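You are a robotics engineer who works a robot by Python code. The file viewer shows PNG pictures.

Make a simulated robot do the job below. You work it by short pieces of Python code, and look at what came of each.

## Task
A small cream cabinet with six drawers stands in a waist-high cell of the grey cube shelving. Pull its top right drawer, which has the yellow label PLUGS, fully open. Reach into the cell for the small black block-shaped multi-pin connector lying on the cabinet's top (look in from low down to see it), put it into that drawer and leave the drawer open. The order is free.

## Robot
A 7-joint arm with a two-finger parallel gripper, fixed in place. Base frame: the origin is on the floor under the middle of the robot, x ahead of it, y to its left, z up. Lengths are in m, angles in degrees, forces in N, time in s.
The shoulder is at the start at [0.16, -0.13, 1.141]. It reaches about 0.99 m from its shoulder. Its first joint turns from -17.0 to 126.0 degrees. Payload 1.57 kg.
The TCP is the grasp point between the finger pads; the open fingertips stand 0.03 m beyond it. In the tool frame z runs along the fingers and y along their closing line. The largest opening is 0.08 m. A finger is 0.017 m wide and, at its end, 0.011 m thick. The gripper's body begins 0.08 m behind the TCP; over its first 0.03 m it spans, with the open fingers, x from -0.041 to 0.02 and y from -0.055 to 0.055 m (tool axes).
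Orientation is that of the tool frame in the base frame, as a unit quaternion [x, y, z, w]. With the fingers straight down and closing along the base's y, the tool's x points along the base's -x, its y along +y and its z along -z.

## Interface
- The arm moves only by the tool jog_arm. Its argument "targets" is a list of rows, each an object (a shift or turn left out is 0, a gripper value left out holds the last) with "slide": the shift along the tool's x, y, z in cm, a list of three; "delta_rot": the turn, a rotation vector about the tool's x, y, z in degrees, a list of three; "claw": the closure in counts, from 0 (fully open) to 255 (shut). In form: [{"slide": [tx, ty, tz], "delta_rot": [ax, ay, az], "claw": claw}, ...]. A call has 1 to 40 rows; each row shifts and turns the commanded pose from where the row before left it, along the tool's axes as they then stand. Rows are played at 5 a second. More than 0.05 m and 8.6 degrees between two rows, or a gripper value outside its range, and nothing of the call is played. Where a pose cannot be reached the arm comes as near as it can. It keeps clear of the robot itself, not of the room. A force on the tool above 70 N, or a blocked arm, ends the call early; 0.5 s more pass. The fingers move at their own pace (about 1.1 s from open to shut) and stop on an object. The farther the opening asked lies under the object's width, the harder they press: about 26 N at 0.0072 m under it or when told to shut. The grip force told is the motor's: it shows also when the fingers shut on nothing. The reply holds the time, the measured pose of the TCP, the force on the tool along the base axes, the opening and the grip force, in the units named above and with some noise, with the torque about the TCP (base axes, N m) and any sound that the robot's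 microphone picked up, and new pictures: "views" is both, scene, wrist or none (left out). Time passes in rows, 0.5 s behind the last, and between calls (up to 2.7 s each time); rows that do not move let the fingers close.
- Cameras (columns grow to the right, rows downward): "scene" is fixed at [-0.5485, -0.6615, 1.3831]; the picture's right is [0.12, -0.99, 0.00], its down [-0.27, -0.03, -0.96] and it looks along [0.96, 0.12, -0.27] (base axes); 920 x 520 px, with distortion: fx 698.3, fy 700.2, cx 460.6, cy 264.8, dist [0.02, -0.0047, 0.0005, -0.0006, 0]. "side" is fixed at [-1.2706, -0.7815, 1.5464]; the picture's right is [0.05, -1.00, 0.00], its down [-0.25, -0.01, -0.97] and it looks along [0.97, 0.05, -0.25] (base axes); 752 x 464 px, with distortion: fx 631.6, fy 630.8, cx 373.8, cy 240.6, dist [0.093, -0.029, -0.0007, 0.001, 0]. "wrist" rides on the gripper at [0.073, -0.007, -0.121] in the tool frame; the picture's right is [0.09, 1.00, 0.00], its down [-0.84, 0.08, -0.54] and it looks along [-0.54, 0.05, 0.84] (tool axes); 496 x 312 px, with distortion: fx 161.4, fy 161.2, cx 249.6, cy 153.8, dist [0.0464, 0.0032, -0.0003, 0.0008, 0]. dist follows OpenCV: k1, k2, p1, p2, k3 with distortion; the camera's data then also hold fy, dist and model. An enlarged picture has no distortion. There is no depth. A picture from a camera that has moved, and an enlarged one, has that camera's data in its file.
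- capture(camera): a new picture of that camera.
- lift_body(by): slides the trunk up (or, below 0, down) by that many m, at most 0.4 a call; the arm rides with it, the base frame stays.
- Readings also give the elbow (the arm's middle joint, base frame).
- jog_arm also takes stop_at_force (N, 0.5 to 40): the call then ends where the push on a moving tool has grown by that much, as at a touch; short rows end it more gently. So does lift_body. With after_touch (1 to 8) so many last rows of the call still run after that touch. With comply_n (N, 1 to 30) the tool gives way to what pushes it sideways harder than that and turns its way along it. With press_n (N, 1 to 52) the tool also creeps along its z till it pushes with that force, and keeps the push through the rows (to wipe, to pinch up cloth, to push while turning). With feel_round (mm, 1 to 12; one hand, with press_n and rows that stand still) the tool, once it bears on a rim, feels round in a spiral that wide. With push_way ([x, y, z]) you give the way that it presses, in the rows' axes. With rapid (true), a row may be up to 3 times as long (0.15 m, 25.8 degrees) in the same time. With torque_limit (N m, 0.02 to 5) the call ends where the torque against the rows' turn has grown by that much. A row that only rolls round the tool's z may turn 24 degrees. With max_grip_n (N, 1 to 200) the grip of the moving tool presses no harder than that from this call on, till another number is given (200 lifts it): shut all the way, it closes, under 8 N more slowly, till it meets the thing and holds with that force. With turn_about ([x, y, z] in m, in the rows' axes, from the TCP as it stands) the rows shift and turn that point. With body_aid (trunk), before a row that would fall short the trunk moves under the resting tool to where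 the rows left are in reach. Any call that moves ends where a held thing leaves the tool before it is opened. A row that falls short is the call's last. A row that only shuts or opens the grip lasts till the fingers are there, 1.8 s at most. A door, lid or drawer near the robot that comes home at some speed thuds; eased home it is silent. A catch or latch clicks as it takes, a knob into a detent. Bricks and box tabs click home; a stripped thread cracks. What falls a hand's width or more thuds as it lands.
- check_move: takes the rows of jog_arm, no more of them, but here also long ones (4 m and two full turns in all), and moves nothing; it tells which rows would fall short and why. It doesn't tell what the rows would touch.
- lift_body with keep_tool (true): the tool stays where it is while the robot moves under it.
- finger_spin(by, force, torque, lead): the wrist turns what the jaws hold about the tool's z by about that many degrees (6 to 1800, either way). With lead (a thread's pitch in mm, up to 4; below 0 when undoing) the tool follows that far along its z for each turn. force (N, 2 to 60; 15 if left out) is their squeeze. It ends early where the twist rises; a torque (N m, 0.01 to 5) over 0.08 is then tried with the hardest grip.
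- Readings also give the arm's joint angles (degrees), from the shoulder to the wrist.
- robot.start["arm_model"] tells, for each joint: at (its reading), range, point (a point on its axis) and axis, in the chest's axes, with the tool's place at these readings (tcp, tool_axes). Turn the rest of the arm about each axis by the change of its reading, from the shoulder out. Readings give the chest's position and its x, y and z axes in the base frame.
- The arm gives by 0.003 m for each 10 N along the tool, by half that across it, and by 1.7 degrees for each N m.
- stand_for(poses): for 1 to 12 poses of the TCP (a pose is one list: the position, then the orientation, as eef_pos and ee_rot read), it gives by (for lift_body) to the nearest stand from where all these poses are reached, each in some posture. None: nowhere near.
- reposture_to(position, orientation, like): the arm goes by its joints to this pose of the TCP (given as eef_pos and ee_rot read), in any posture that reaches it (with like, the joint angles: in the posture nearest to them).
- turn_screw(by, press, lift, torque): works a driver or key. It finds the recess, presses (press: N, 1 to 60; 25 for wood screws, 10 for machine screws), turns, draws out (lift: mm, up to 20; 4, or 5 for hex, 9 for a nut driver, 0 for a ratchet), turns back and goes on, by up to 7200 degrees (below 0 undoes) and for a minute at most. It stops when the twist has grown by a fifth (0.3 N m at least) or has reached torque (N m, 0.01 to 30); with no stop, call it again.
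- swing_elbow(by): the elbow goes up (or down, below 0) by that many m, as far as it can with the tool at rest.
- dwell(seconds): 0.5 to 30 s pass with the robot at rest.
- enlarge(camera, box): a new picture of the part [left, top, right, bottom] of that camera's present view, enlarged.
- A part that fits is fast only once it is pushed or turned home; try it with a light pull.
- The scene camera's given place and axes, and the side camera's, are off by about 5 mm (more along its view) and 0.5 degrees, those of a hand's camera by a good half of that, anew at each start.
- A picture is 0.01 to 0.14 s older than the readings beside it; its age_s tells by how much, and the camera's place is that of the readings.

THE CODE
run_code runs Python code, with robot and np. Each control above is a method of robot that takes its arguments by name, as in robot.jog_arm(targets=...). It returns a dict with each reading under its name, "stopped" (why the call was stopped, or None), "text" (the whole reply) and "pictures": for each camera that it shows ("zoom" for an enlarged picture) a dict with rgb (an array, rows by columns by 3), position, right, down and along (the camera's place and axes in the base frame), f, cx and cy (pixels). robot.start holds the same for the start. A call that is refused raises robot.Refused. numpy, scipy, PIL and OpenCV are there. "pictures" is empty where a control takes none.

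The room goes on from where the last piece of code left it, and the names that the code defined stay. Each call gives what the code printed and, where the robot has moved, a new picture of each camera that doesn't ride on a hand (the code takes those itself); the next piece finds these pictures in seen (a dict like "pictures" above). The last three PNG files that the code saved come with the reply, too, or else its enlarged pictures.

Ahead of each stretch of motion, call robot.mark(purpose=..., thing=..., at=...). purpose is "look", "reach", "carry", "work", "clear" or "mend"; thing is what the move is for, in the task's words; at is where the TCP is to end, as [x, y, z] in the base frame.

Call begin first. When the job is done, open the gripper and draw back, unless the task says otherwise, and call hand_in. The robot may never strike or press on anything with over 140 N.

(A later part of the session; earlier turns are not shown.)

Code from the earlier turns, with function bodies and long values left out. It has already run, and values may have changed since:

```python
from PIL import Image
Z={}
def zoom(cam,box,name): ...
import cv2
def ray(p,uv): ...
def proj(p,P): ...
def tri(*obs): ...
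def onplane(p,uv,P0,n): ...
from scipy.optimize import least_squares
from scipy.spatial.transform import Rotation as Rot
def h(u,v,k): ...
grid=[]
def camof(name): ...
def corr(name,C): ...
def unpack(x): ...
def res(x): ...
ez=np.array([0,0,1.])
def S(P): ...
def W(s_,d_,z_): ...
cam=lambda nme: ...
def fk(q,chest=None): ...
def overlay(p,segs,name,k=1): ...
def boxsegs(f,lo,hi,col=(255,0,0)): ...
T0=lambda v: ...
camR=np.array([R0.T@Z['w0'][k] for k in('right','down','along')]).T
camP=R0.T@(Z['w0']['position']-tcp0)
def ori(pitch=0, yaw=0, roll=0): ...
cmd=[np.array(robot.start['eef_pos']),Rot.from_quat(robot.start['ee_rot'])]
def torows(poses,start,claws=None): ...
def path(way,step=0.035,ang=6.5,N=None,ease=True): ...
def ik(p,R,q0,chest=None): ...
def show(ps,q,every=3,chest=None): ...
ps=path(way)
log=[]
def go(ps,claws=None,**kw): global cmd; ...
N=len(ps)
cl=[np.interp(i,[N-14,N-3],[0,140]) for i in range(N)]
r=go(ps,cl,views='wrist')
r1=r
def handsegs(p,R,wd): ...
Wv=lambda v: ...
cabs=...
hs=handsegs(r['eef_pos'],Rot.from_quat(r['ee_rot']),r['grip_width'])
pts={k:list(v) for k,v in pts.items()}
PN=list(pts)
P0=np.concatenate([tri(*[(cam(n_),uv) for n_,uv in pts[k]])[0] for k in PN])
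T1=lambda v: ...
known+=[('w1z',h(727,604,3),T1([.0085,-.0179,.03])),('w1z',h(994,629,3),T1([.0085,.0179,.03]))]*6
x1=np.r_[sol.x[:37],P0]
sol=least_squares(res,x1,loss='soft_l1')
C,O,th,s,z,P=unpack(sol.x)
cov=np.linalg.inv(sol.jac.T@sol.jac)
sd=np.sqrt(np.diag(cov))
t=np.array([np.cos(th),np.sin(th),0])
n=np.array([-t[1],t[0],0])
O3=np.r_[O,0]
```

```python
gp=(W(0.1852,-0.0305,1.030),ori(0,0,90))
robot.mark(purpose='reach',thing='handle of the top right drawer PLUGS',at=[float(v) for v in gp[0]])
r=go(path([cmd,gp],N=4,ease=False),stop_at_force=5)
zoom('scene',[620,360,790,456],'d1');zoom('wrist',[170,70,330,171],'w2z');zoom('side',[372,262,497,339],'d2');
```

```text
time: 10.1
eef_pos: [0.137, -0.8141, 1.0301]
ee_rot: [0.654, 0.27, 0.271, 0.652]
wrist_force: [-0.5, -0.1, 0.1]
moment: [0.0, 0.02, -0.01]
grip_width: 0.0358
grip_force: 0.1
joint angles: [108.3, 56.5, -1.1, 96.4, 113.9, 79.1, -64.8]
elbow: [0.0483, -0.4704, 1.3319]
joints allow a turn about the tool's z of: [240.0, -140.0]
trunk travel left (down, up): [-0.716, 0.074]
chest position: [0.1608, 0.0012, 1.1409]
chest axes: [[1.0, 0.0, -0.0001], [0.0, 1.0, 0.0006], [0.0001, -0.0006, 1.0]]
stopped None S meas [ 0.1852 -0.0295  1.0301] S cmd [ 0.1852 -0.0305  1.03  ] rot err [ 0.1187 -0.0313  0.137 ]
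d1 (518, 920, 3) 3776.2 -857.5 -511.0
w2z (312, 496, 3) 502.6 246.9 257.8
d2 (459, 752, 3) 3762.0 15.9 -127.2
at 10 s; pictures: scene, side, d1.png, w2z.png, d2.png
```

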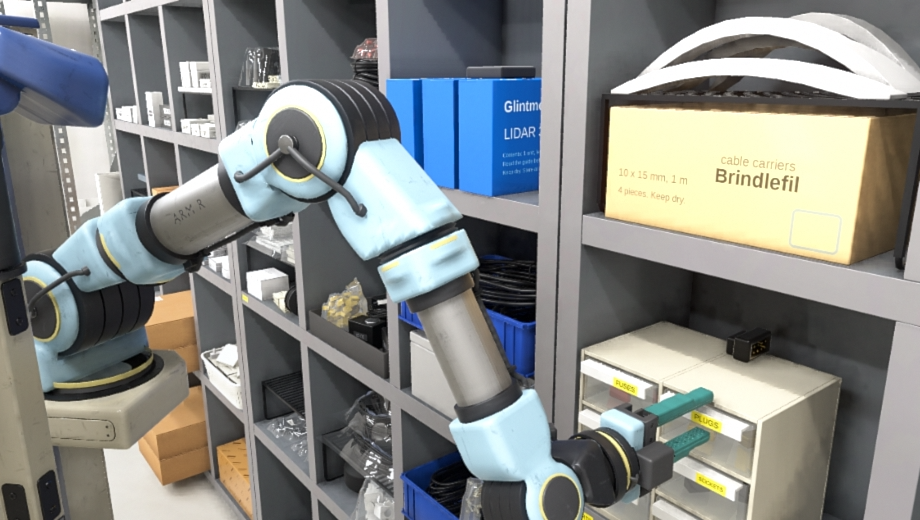

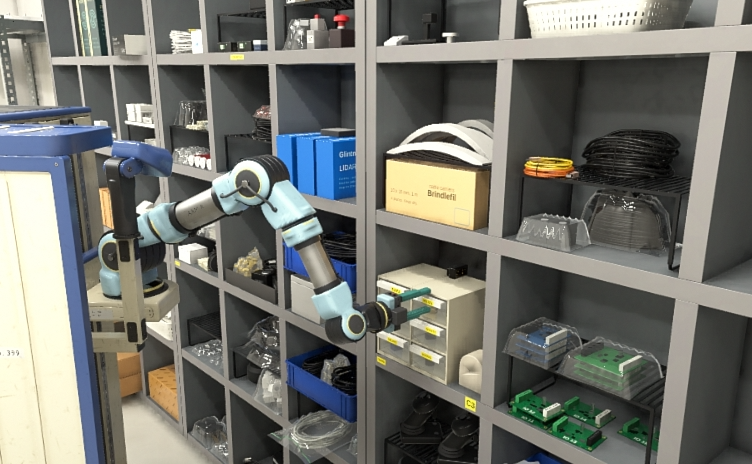

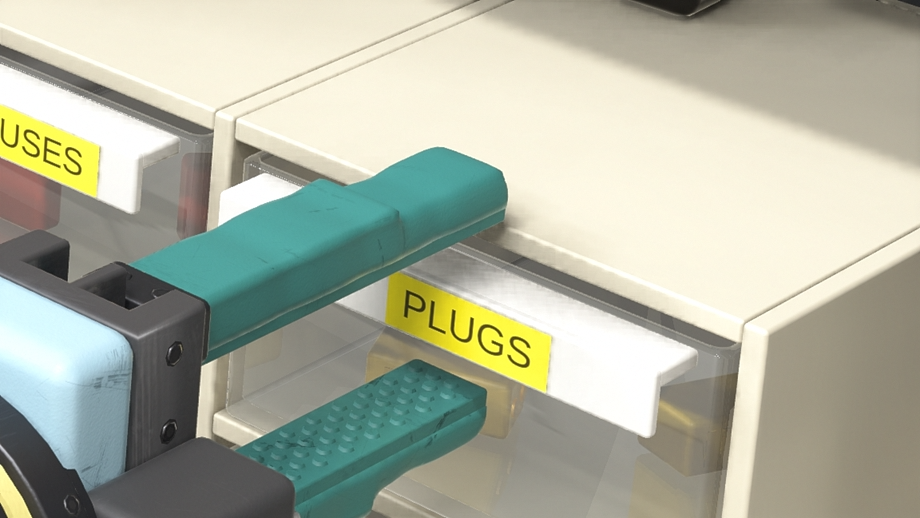

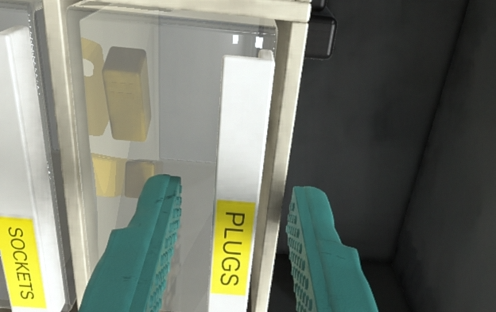

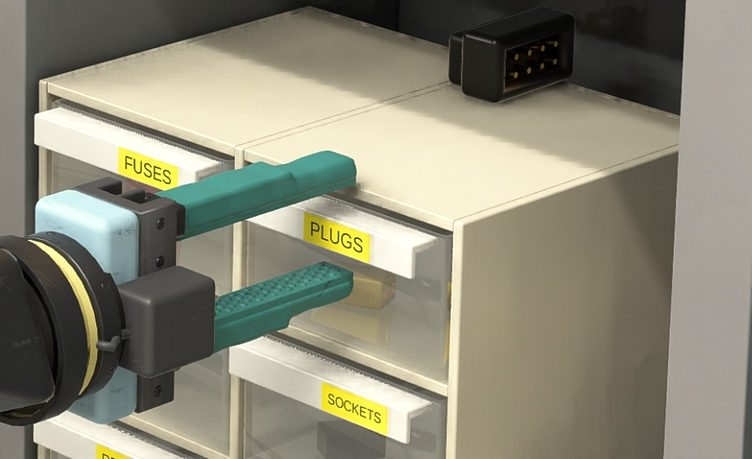

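```python
gp=(W(0.1852,-0.032,1.0297),ori(0,0,90))
r=go([gp,gp],[255,255])
zoom('scene',[620,360,790,456],'d1');zoom('wrist',[170,70,330,171],'w2z');
```

```text
time: 10.6
eef_pos: [0.1367, -0.8133, 1.0289]
ee_rot: [0.654, 0.27, 0.271, 0.652]
wrist_force: [-0.2, 0.0, -0.3]
moment: [0.0, -0.01, 0.09]
grip_width: 0.0136
grip_force: 26.1
joint angles: [108.4, 56.4, -1.2, 96.6, 113.9, 79.3, -65.0]
elbow: [0.0483, -0.4704, 1.3319]
joints allow a turn about the tool's z of: [240.0, -140.0]
trunk travel left (down, up): [-0.716, 0.074]
chest position: [0.1608, 0.0012, 1.1409]
chest axes: [[1.0, 0.0, 0.0], [0.0, 1.0, 0.0006], [0.0, -0.0006, 1.0]]
stopped None S meas [ 0.1848 -0.0302  1.0289] S cmd [ 0.1852 -0.032   1.0297] rot err [ 0.1187 -0.0313  0.137 ]
d1 (518, 920, 3) 3776.2 -857.5 -511.0
w2z (312, 496, 3) 502.6 246.9 257.8
at 11 s; pictures: scene, side, d1.png, w2z.png
```

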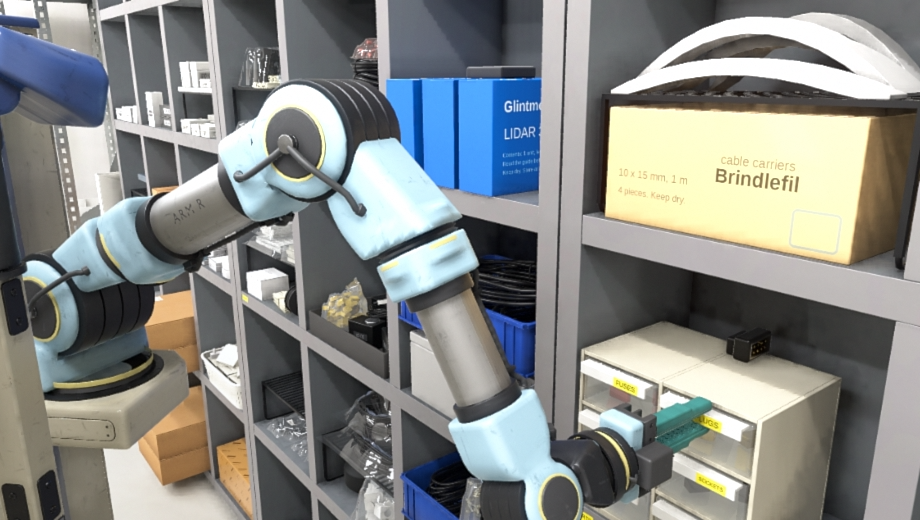

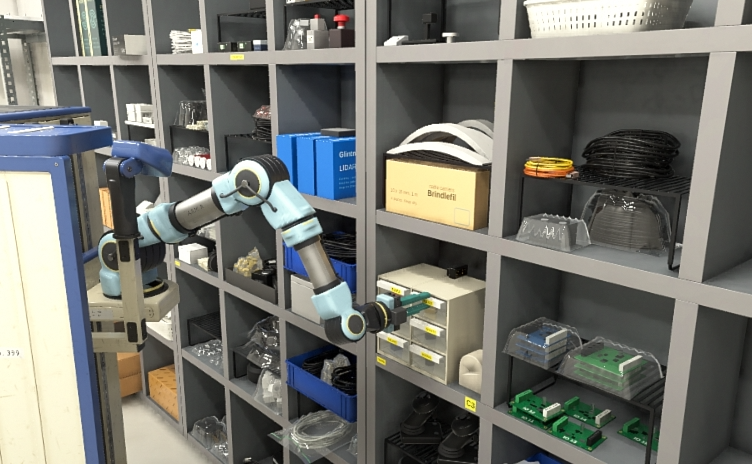

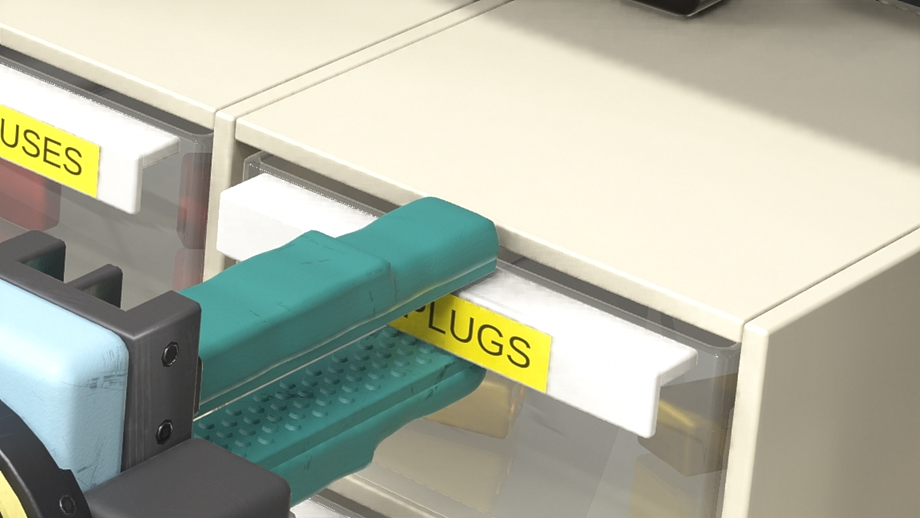

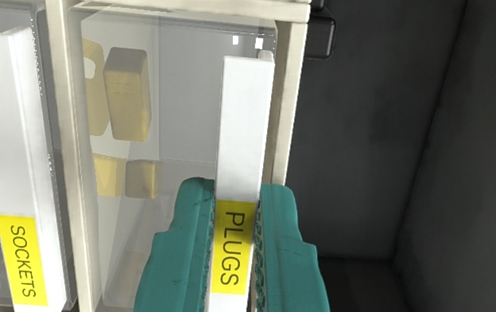

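```python
tgt=(W(0.1852,-0.032-0.135,1.0297),ori(0,0,90))
robot.mark(purpose='work',thing='top right drawer PLUGS, pull fully open',at=[float(v) for v in tgt[0]])
rg=r
r=go(path([cmd,tgt],N=27,ease=False),stop_at_force=5,comply_n=4)
zoom('scene',[560,310,860,480],'d1');zoom('wrist',[100,20,400,209],'w3z');zoom('side',[340,252,497,349],'d2');
```

```text
time: 16.4
eef_pos: [0.0407, -0.7185, 1.0306]
ee_rot: [0.654, 0.27, 0.27, 0.653]
wrist_force: [2.1, -0.3, -0.2]
moment: [-0.04, 0.04, 0.01]
grip_width: 0.0137
grip_force: 25.7
joint angles: [118.2, 53.5, -6.1, 105.7, 104.1, 89.8, -68.6]
elbow: [-0.0107, -0.4343, 1.3501]
joints allow a turn about the tool's z of: [240.0, -110.0]
trunk travel left (down, up): [-0.716, 0.074]
chest position: [0.1608, 0.0012, 1.1409]
chest axes: [[1.0, 0.0, -0.0001], [0.0, 1.0, 0.0006], [0.0001, -0.0006, 1.0]]
stopped None S meas [ 0.1856 -0.1651  1.0306] S cmd [ 0.1852 -0.167   1.0297] rot err [ 0.0749 -0.1371  0.031 ]
d1 (518, 920, 3) 2133.6 -298.8 -136.7
w3z (312, 496, 3) 272.1 247.7 218.7
d2 (459, 752, 3) 2991.5 165.4 -54.0
at 16 s; pictures: scene, side, d1.png, w3z.png, d2.png
```

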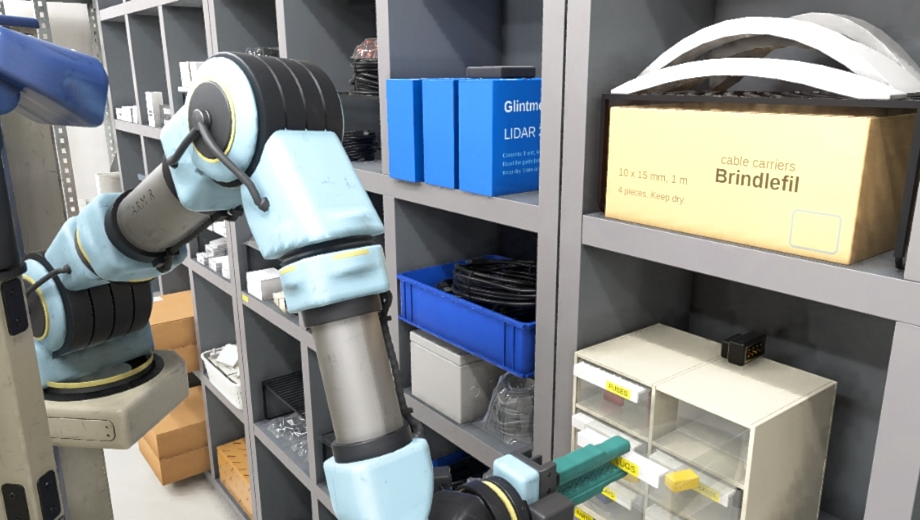

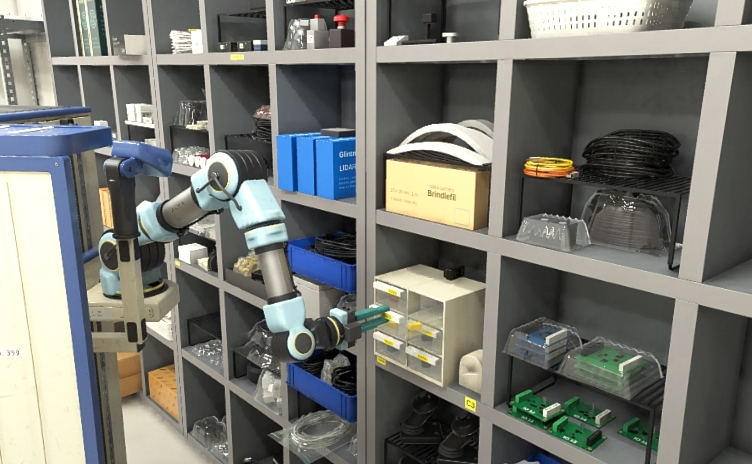

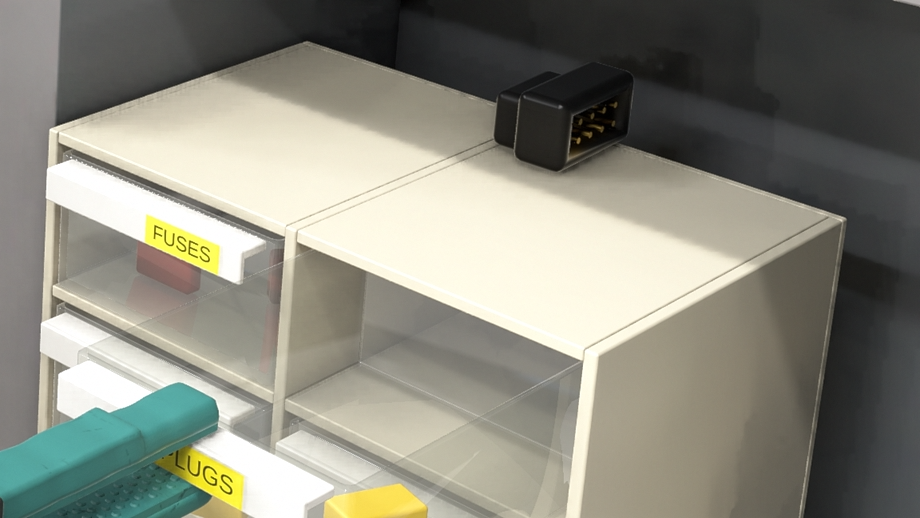

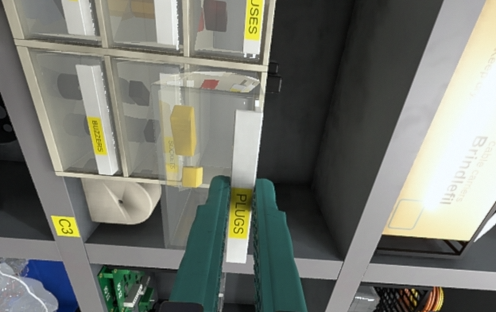

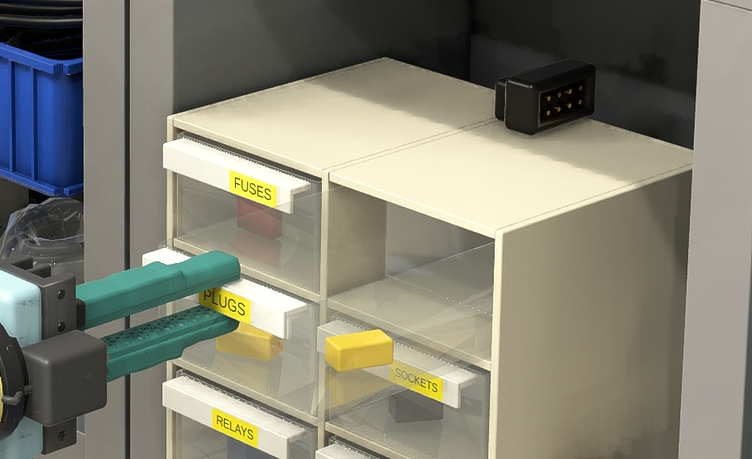

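```python
rp=r
ztop=1.0462
for nm,c_,uv in [('old FR','a1',(731,335)),('old BR','a2',(845,432)),('old BL','z1',(317,70)),('old FL','z1',(131,134)),
 ('FR','d1',(597,352)),('BR','d1',(846,218)),('BL','d1',(306,41)),('FL','d1',(50,128)),('FR','d2',(503,232)),('BL','d2',(386,57)),('FL','d2',(167,116))]:
    print(nm,c_,S(onplane(cam(c_),uv,[0,0,ztop],ez)))
zoom('scene',[610,380,790,520],'e1');zoom('side',[360,285,470,352],'e2');zoom('side',[360,325,490,405],'e3');
```

```text
old FR a1 [0.2481 0.0026 1.0462]
old BR a2 [0.248  0.1707 1.0462]
old BL z1 [0.0052 0.1707 1.0462]
old FL z1 [0.0053 0.0018 1.0462]
FR d1 [ 0.2484 -0.0115  1.0462]
BR d1 [0.2499 0.1559 1.0462]
BL d1 [0.0065 0.1568 1.0462]
FL d1 [ 0.0056 -0.0113  1.0462]
FR d2 [ 0.2498 -0.0124  1.0462]
BL d2 [0.008  0.1572 1.0462]
FL d2 [ 0.0055 -0.0117  1.0462]
e1 (518, 920, 3) 2594.9 -426.6 -424.8
e2 (459, 752, 3) 4331.2 94.4 -304.1
e3 (459, 752, 3) 3640.3 82.3 -484.8
at 16 s; pictures: e1.png, e2.png, e3.png
```

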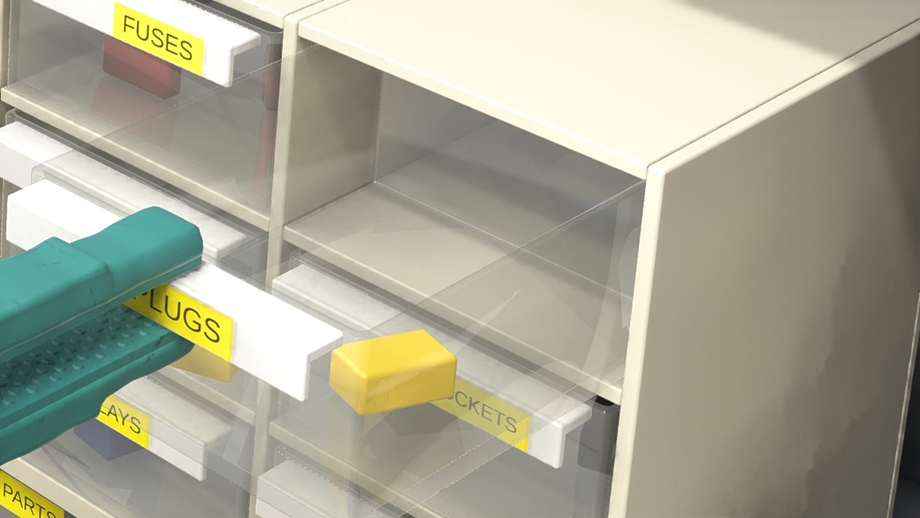

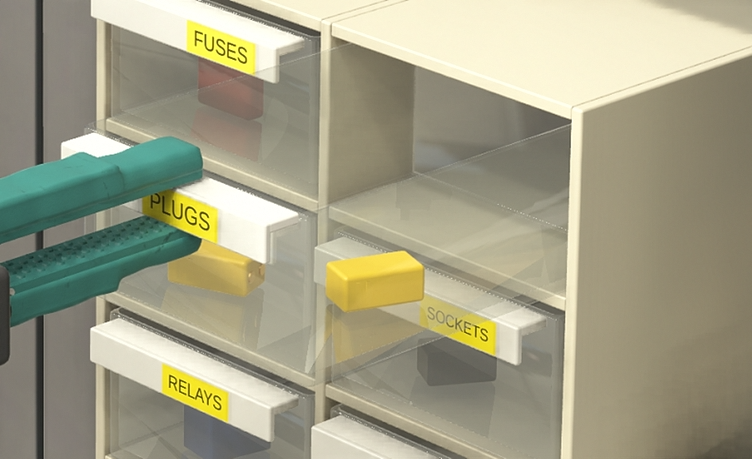

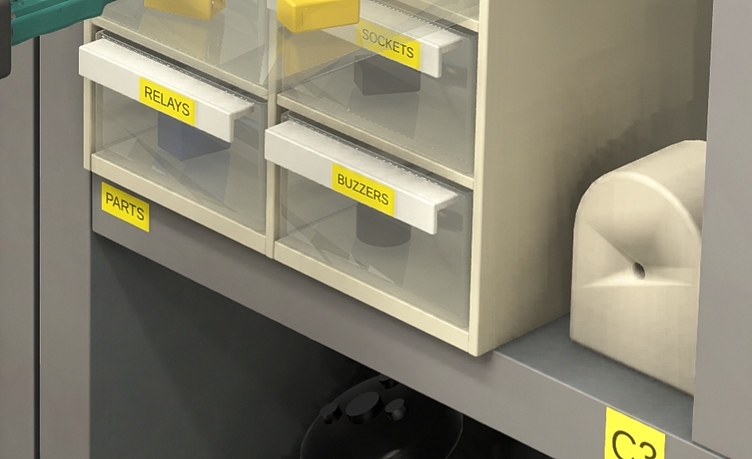

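```python
A0=zoom('scene',[640,365,793,452],'f0')
tgt=(cmd[0]-n*0.003,cmd[1])
robot.mark(purpose='work',thing='top right drawer PLUGS, light pull to check its end stop',at=[float(v) for v in tgt[0]])
r=go(path([cmd,tgt],N=2,ease=False)+[tgt]*3,stop_at_force=4)
A1=zoom('scene',[640,365,793,452],'f1')
def shift(A,B,box,m=40):
    x0,y0,x1,y1=box
    a=cv2.cvtColor(A['rgb'],cv2.COLOR_RGB2GRAY).astype(np.float32);b=cv2.cvtColor(B['rgb'],cv2.COLOR_RGB2GRAY).astype(np.float32)
    X0,Y0=max(x0-m,0),max(y0-m,0)
    sc=cv2.matchTemplate(b[Y0:y1+m,X0:x1+m],a[y0:y1,x0:x1],cv2.TM_CCOEFF_NORMED)
    _,mx,_,l=cv2.minMaxLoc(sc);return l[0]+X0-x0,l[1]+Y0-y0,round(mx,3)
print(shift(A0,A1,(630,320,740,420)),shift(A0,A1,(45,80,130,160)))
print('expected for 3 mm',np.diff(proj(cam('f0'),[W(.248,-.012,ztop),W(.248,-.015,ztop)]),axis=0))
```

```text
f0 (518, 920, 3) 4167.0 -1061.9 -593.5
time: 17.5
eef_pos: [0.0383, -0.7162, 1.0296]
ee_rot: [0.654, 0.27, 0.271, 0.653]
wrist_force: [2.3, -1.6, 0.0]
mean force: [2.35, -1.45, -0.08]
moment: [-0.1, 0.01, -0.07]
grip_width: 0.0137
grip_force: 26.5
joint angles: [115.8, 53.7, -9.8, 105.9, 105.5, 92.4, -67.9]
elbow: [0.0021, -0.4384, 1.3461]
joints allow a turn about the tool's z of: [240.0, -110.0]
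trunk travel left (down, up): [-0.716, 0.074]
chest position: [0.1601, -0.0003, 1.1389]
chest axes: [[1.0, 0.0, -0.0001], [0.0, 1.0, 0.0006], [0.0001, -0.0006, 1.0]]
stopped None S meas [ 0.1856 -0.1685  1.0296] S cmd [ 0.1852 -0.17    1.0297] rot err [ 0.0438 -0.0623  0.1059]
f1 (518, 920, 3) 4167.0 -1061.9 -593.5
(-9, 8, 0.999) (-9, 6, 0.995)
expected for 3 mm [[-9.821   5.4189]]
at 18 s; pictures: scene, side, f0.png, f1.png
```

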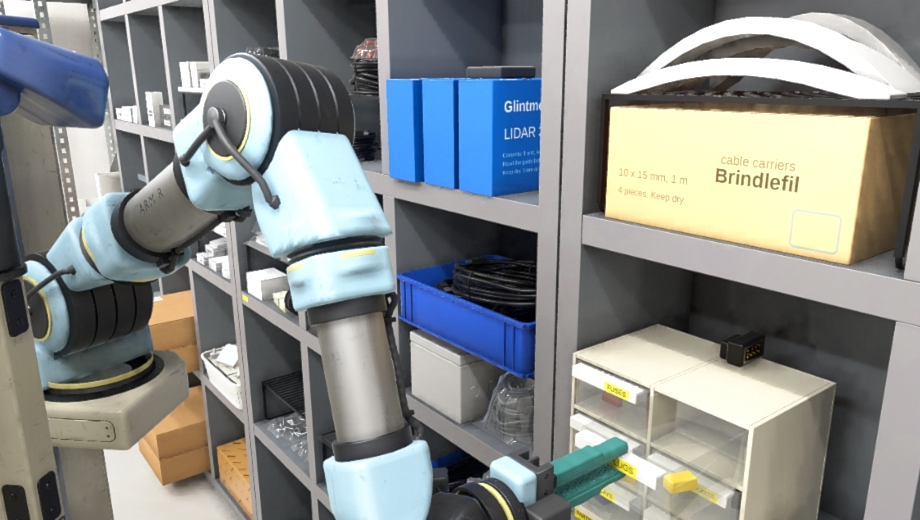

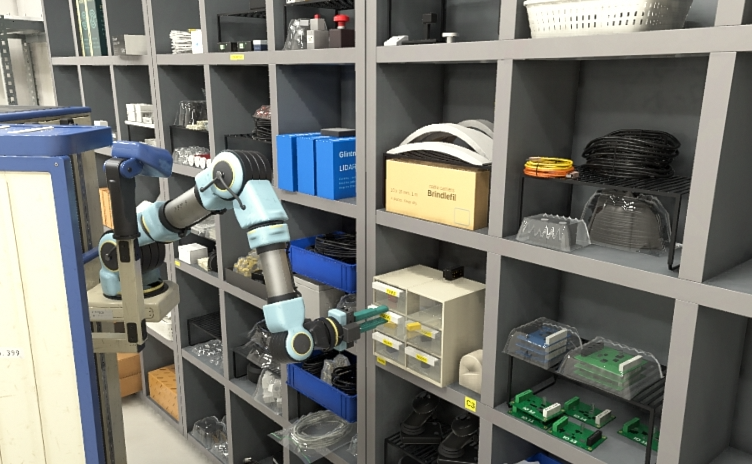

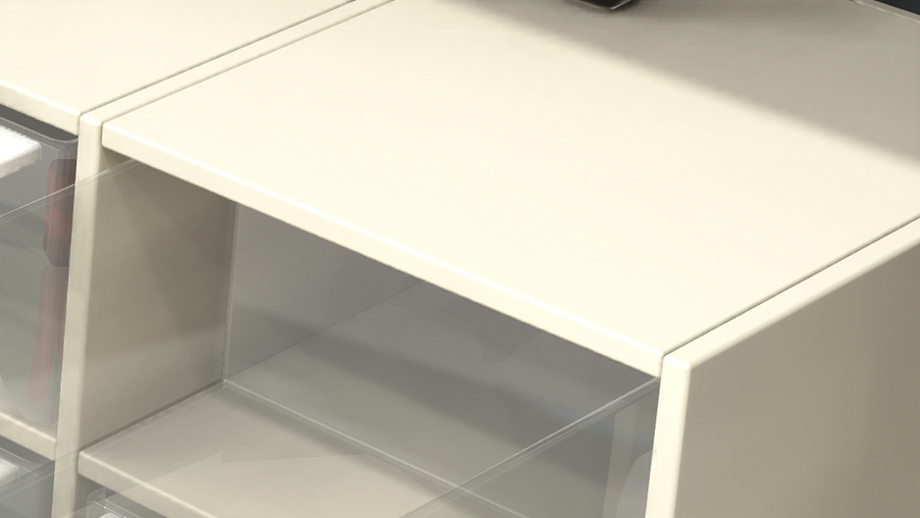

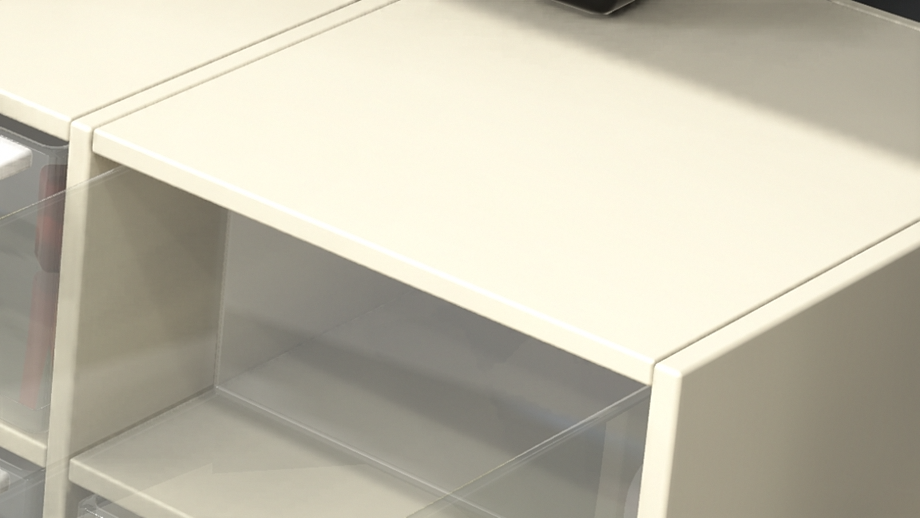

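```python
def boxpts(lo,hi,st=0.004):
    ax=[np.linspace(a,b,max(2,int(np.ceil((b-a)/st))+1)) for a,b in zip(lo,hi)]
    G=np.stack(np.meshgrid(*ax,indexing='ij'),-1).reshape(-1,3)
    return G[(np.isclose(G,lo)|np.isclose(G,hi)).any(1)]
def cyl(rad,z0,z1):
    a=np.linspace(0,2*np.pi,48,endpoint=False)
    return np.array([[rad*np.cos(x),rad*np.sin(x),z_] for x in a for z_ in np.arange(z0,z1+1e-6,0.004)])
rs=np.random.RandomState(0);sp=rs.randn(1500,3);sp/=np.linalg.norm(sp,axis=1)[:,None]
HP={'body':boxpts([-.02,-.043,-.12],[.02,.043,-.08]),'plug':boxpts([-.041,-.016,-.112],[-.015,.016,-.08]),'flange':cyl(.037,-.158,-.114),
    'cam':camP+boxpts([-.0135,-.0135,-.027],[.0135,.0135,0])@camR.T,'brk':boxpts([.03,-.02,-.162],[.085,.008,-.135]),'l6':cyl(.046,-.2,-.158),'wrist':sp*.062+[0,0,-.225]}
def hand(wd):
    H=dict(HP)
    f=np.r_[boxpts([-.0085,wd/2,-.005],[.0085,wd/2+.011,.03]),boxpts([-.0105,wd/2,-.09],[.0105,wd/2+.015,-.005])]
    H['fing']=np.r_[f,f*[1,-1,1]];return H
def env(df):
    return {'cab':([.005,df,.83],[.25,df+.169,1.0462]),'ceil':([-.5,0,1.1834],[.8,.4,1.40]),'postL':([-.08,0,0],[0,.4,2]),'postR':([.352,0,0],[.387,.4,2]),
      'dL':([.131,df-.121,.977],[.134,df,1.040]),'dR':([.240,df-.121,.977],[.243,df,1.040]),'dF':([.131,df-.135,.977],[.243,df-.118,1.040]),'dB':([.131,df-.121,.97],[.243,df,.9795]),'hF':([.017,df-.014,1.022],[.116,df,1.037])}
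def clear(p,R,wd,E,extra=None,top=4):
    out=[];H=hand(wd)
    if extra: H.update(extra)
    B=np.array([t,n,ez])
    for k,v in H.items():
        X=(p+R.apply(v)-O3)@B.T
        for e,(lo,hi) in E.items():
            dd=np.maximum(np.array(lo)-X,X-np.array(hi))
            out.append((round(float((np.linalg.norm(np.maximum(dd,0),axis=1)+np.minimum(dd.max(1),0)).min())*1000,1),k,e))
    return sorted(out)[:top]
E=env(-0.015)
def tipose(s_,d_,z_,R): return (W(s_,d_,z_)-R.apply([0,0,.03]),R)
for dt in (0.136,0.144):
  for pit in (16,19,22,25,28):
    p_,R_=tipose(.1425,dt,1.060,ori(pit,4,0))
    print(dt,pit,clear(p_,R_,.06,E))
```

```text
0.136 16 [(5.6, 'fing', 'cab'), (6.2, 'cam', 'cab'), (12.9, 'brk', 'dL'), (14.3, 'cam', 'dL')]
0.136 19 [(5.8, 'fing', 'cab'), (8.0, 'cam', 'cab'), (13.2, 'brk', 'dL'), (15.0, 'cam', 'dL')]
0.136 22 [(5.9, 'fing', 'cab'), (9.4, 'cam', 'cab'), (13.7, 'brk', 'dL'), (15.7, 'cam', 'dL')]
0.136 25 [(6.1, 'fing', 'cab'), (10.3, 'cam', 'cab'), (16.2, 'l6', 'ceil'), (16.5, 'cam', 'dL')]
0.136 28 [(6.3, 'fing', 'cab'), (8.1, 'flange', 'ceil'), (9.6, 'l6', 'ceil'), (13.8, 'cam', 'cab')]
0.144 16 [(-1.8, 'cam', 'cab'), (5.6, 'fing', 'cab'), (12.9, 'brk', 'dL'), (14.2, 'brk', 'cab')]
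0.144 19 [(0.0, 'cam', 'cab'), (5.8, 'fing', 'cab'), (13.2, 'brk', 'dL'), (15.0, 'cam', 'dL')]
0.144 22 [(1.4, 'cam', 'cab'), (5.9, 'fing', 'cab'), (13.7, 'brk', 'dL'), (15.7, 'cam', 'dL')]
0.144 25 [(2.3, 'cam', 'cab'), (6.1, 'fing', 'cab'), (8.3, 'l6', 'ceil'), (13.9, 'flange', 'ceil')]
0.144 28 [(1.6, 'l6', 'ceil'), (4.4, 'flange', 'ceil'), (6.3, 'fing', 'cab'), (8.6, 'cam', 'cab')]
at 18 s; pictures: none, as the robot has not moved
```

```python
Rg=ori(24,4,0)
pre2=tipose(.147,0.065,1.078,Rg)
g2=tipose(.1425,.136,1.059,Rg)
back=(cmd[0]-n*0.012,cmd[1])
way=[back,(cmd[0]-n*0.030+ez*0.004,ori(1,0,87)),tipose(.178,-0.160,1.075,ori(9,1,62)),tipose(.165,-0.085,1.105,ori(18,2,28)),tipose(.153,0.0,1.098,ori(23,4,5)),pre2]
ps=[back]+path(way,step=0.022,ang=7,ease=True)
N=len(ps);cl=[np.interp(i,[0,5,N-4],[140,140,50]) for i in range(N)]
for (p_,R_),c_ in zip(ps,cl): print(np.round(S(p_+R_.apply([0,0,.03])),3),clear(p_,R_,.08*(1-c_/255),E,top=2))
print(robot.check_move(targets=torows(ps+[g2],cmd))['text'])
show(ps+[g2],np.array(r['joint angles']),4);
```

```text
[ 0.185 -0.152  1.03 ] [(2.0, 'fing', 'dF'), (26.5, 'fing', 'dB')]
[ 0.185 -0.159  1.031] [(9.3, 'fing', 'dF'), (32.1, 'fing', 'dB')]
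[ 0.185 -0.173  1.034] [(23.5, 'fing', 'dF'), (45.5, 'fing', 'dB')]
[ 0.184 -0.18   1.045] [(31.3, 'fing', 'dF'), (58.5, 'fing', 'dB')]
[ 0.182 -0.176  1.057] [(27.5, 'fing', 'dF'), (59.5, 'fing', 'dR')]
[ 0.179 -0.167  1.068] [(20.5, 'fing', 'dF'), (53.5, 'fing', 'dR')]
[ 0.177 -0.156  1.078] [(13.9, 'fing', 'dF'), (49.4, 'fing', 'dR')]
[ 0.175 -0.144  1.087] [(17.6, 'fing', 'dF'), (49.3, 'fing', 'dR')]
[ 0.173 -0.131  1.095] [(25.8, 'fing', 'dF'), (53.6, 'fing', 'dR')]
[ 0.17  -0.116  1.1  ] [(34.4, 'fing', 'dF'), (58.5, 'fing', 'dR')]
[ 0.167 -0.099  1.104] [(44.5, 'fing', 'dF'), (61.0, 'fing', 'dR')]
[ 0.164 -0.081  1.105] [(51.4, 'fing', 'dF'), (62.9, 'fing', 'dR')]
[ 0.161 -0.061  1.105] [(62.3, 'fing', 'dF'), (64.6, 'fing', 'dR')]
[ 0.158 -0.04   1.104] [(50.7, 'fing', 'cab'), (62.7, 'fing', 'dL')]
[ 0.155 -0.018  1.101] [(42.5, 'fing', 'cab'), (48.6, 'cam', 'dF')]
[0.153 0.003 1.097] [(37.8, 'cam', 'dF'), (40.3, 'fing', 'cab')]
[0.151 0.024 1.092] [(29.8, 'cam', 'dF'), (36.2, 'fing', 'cab')]
[0.149 0.044 1.085] [(21.5, 'cam', 'dF'), (30.4, 'fing', 'cab')]
[0.148 0.058 1.08 ] [(17.2, 'cam', 'dF'), (26.1, 'fing', 'cab')]
[0.147 0.065 1.078] [(16.8, 'cam', 'dF'), (24.0, 'fing', 'cab')]
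every row is in reach
0 [ 0.185 -0.182  1.03 ] [117.  54. -10. 106. 104.  94. -69.] 0.0 elb [ 0.02 -0.39  1.35] wr [ 0.19 -0.41  1.03]
4 [ 0.182 -0.206  1.06 ] [116.  48. -15. 109. 100.  92. -81.] 0.0 elb [-0.01 -0.4   1.38] wr [ 0.18 -0.43  1.08]
8 [ 0.173 -0.16   1.102] [108.  40. -18. 109.  99.  82. -99.] 0.0 elb [-0.05 -0.38  1.43] wr [ 0.18 -0.38  1.15]
12 [ 0.163 -0.089  1.116] [  99.   37.  -19.  105.   98.   72. -117.] 0.0 elb [-0.08 -0.35  1.44] wr [ 0.17 -0.3   1.19]
16 [ 0.153 -0.004  1.104] [  92.   41.  -18.   97.   99.   64. -128.] 0.0 elb [-0.09 -0.3   1.42] wr [ 0.17 -0.21  1.19]
20 [0.144 0.109 1.071] [  85.   50.  -15.   84.  102.   56. -125.] 0.0 elb [-0.09 -0.25  1.37] wr [ 0.16 -0.1   1.16]
at 18 s; pictures: scene, side
```

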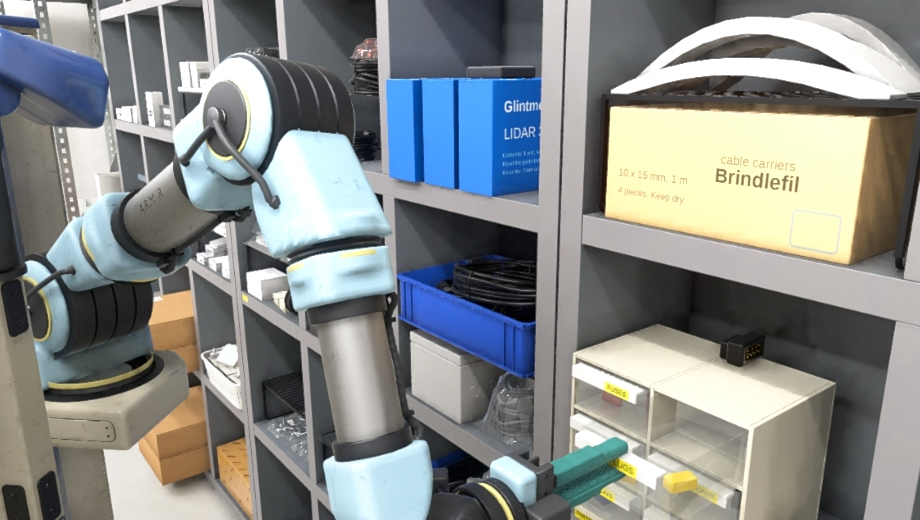

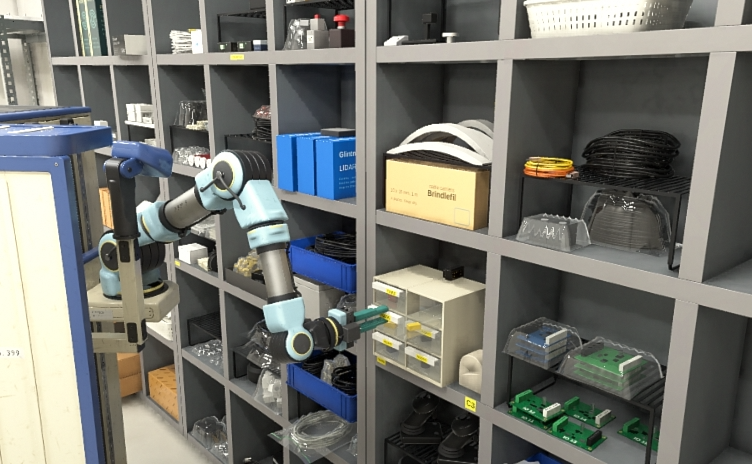

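```python
way=[back,(cmd[0]-n*0.031+ez*0.004,ori(1,0,87)),tipose(.178,-0.164,1.078,ori(9,1,61)),tipose(.165,-0.085,1.106,ori(18,2,28)),tipose(.153,0.0,1.099,ori(23,4,5)),pre2]
ps=[back]+path(way,step=0.022,ang=7,ease=True)
N=len(ps);cl=[np.interp(i,[0,6,N-4],[140,140,50]) for i in range(N)]
print(min(clear(p_,R_,.08*(1-c_/255),E,top=1) for (p_,R_),c_ in list(zip(ps,cl))[2:]))
robot.mark(purpose='clear',thing='handle of the top right drawer PLUGS',at=[float(v) for v in cmd[0]])
r=go([tuple(cmd)],[140])
assert r['grip_width']>0.03
robot.mark(purpose='reach',thing='black multi-pin connector',at=[float(v) for v in g2[0]])
r=go(ps,cl,views='wrist');r2=r
Z['w4']=r['pictures']['wrist']
Image.fromarray(Z['w4']['rgb']).resize((1488,936),Image.LANCZOS).save('w4.png')
zoom('wrist',[180,60,320,148],'w4z');Image.fromarray(Z['w4z']['rgb']).resize((1488,936),Image.LANCZOS).save('w4z.png')
zoom('scene',[500,260,860,463],'h1');
```

```text
[(16.8, 'cam', 'dF')]
time: 18.5
eef_pos: [0.0372, -0.7159, 1.031]
ee_rot: [0.654, 0.269, 0.27, 0.653]
wrist_force: [-0.6, -0.1, 0.0]
mean force: [0.98, -0.78, -0.6]
moment: [0.02, -0.01, 0.03]
grip_width: 0.0355
grip_force: 0.2
joint angles: [115.9, 53.6, -9.8, 106.0, 105.4, 92.4, -67.8]
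elbow: [0.0031, -0.4389, 1.3471]
joints allow a turn about the tool's z of: [240.0, -110.0]
trunk travel left (down, up): [-0.716, 0.074]
chest position: [0.16, -0.0002, 1.139]
chest axes: [[1.0, 0.0, 0.0], [0.0, 1.0, 0.0005], [0.0, -0.0005, 1.0]]
stopped None S meas [ 0.1862 -0.1695  1.031 ] S cmd [ 0.1852 -0.17    1.0297] rot err [ 0.0438 -0.2121  0.1059]
time: 23.5
eef_pos: [0.2113, -0.8363, 1.0908]
ee_rot: [0.295, 0.786, -0.191, 0.509]
wrist_force: [0.0, -0.2, -0.2]
moment: [-0.05, 0.0, -0.05]
grip_width: 0.0639
grip_force: 0.1
joint angles: [85.4, 44.6, -21.9, 92.7, 102.3, 63.3, -127.9]
elbow: [0.1688, -0.442, 1.4]
joints allow a turn about the tool's z of: [300.0, -40.0]
trunk travel left (down, up): [-0.716, 0.074]
chest position: [0.1602, -0.0003, 1.1393]
chest axes: [[1.0, 0.0, -0.0001], [0.0, 1.0, 0.0006], [0.0001, -0.0006, 1.0]]
stopped None S meas [0.1484 0.0388 1.0908] S cmd [0.1489 0.0377 1.0902] rot err [0.1593 0.1485 0.0748]
w4z (312, 496, 3) 576.8 246.8 331.2
h1 (518, 920, 3) 1787.5 -99.0 12.4
at 24 s; pictures: scene, side, w4.png, w4z.png, h1.png
```

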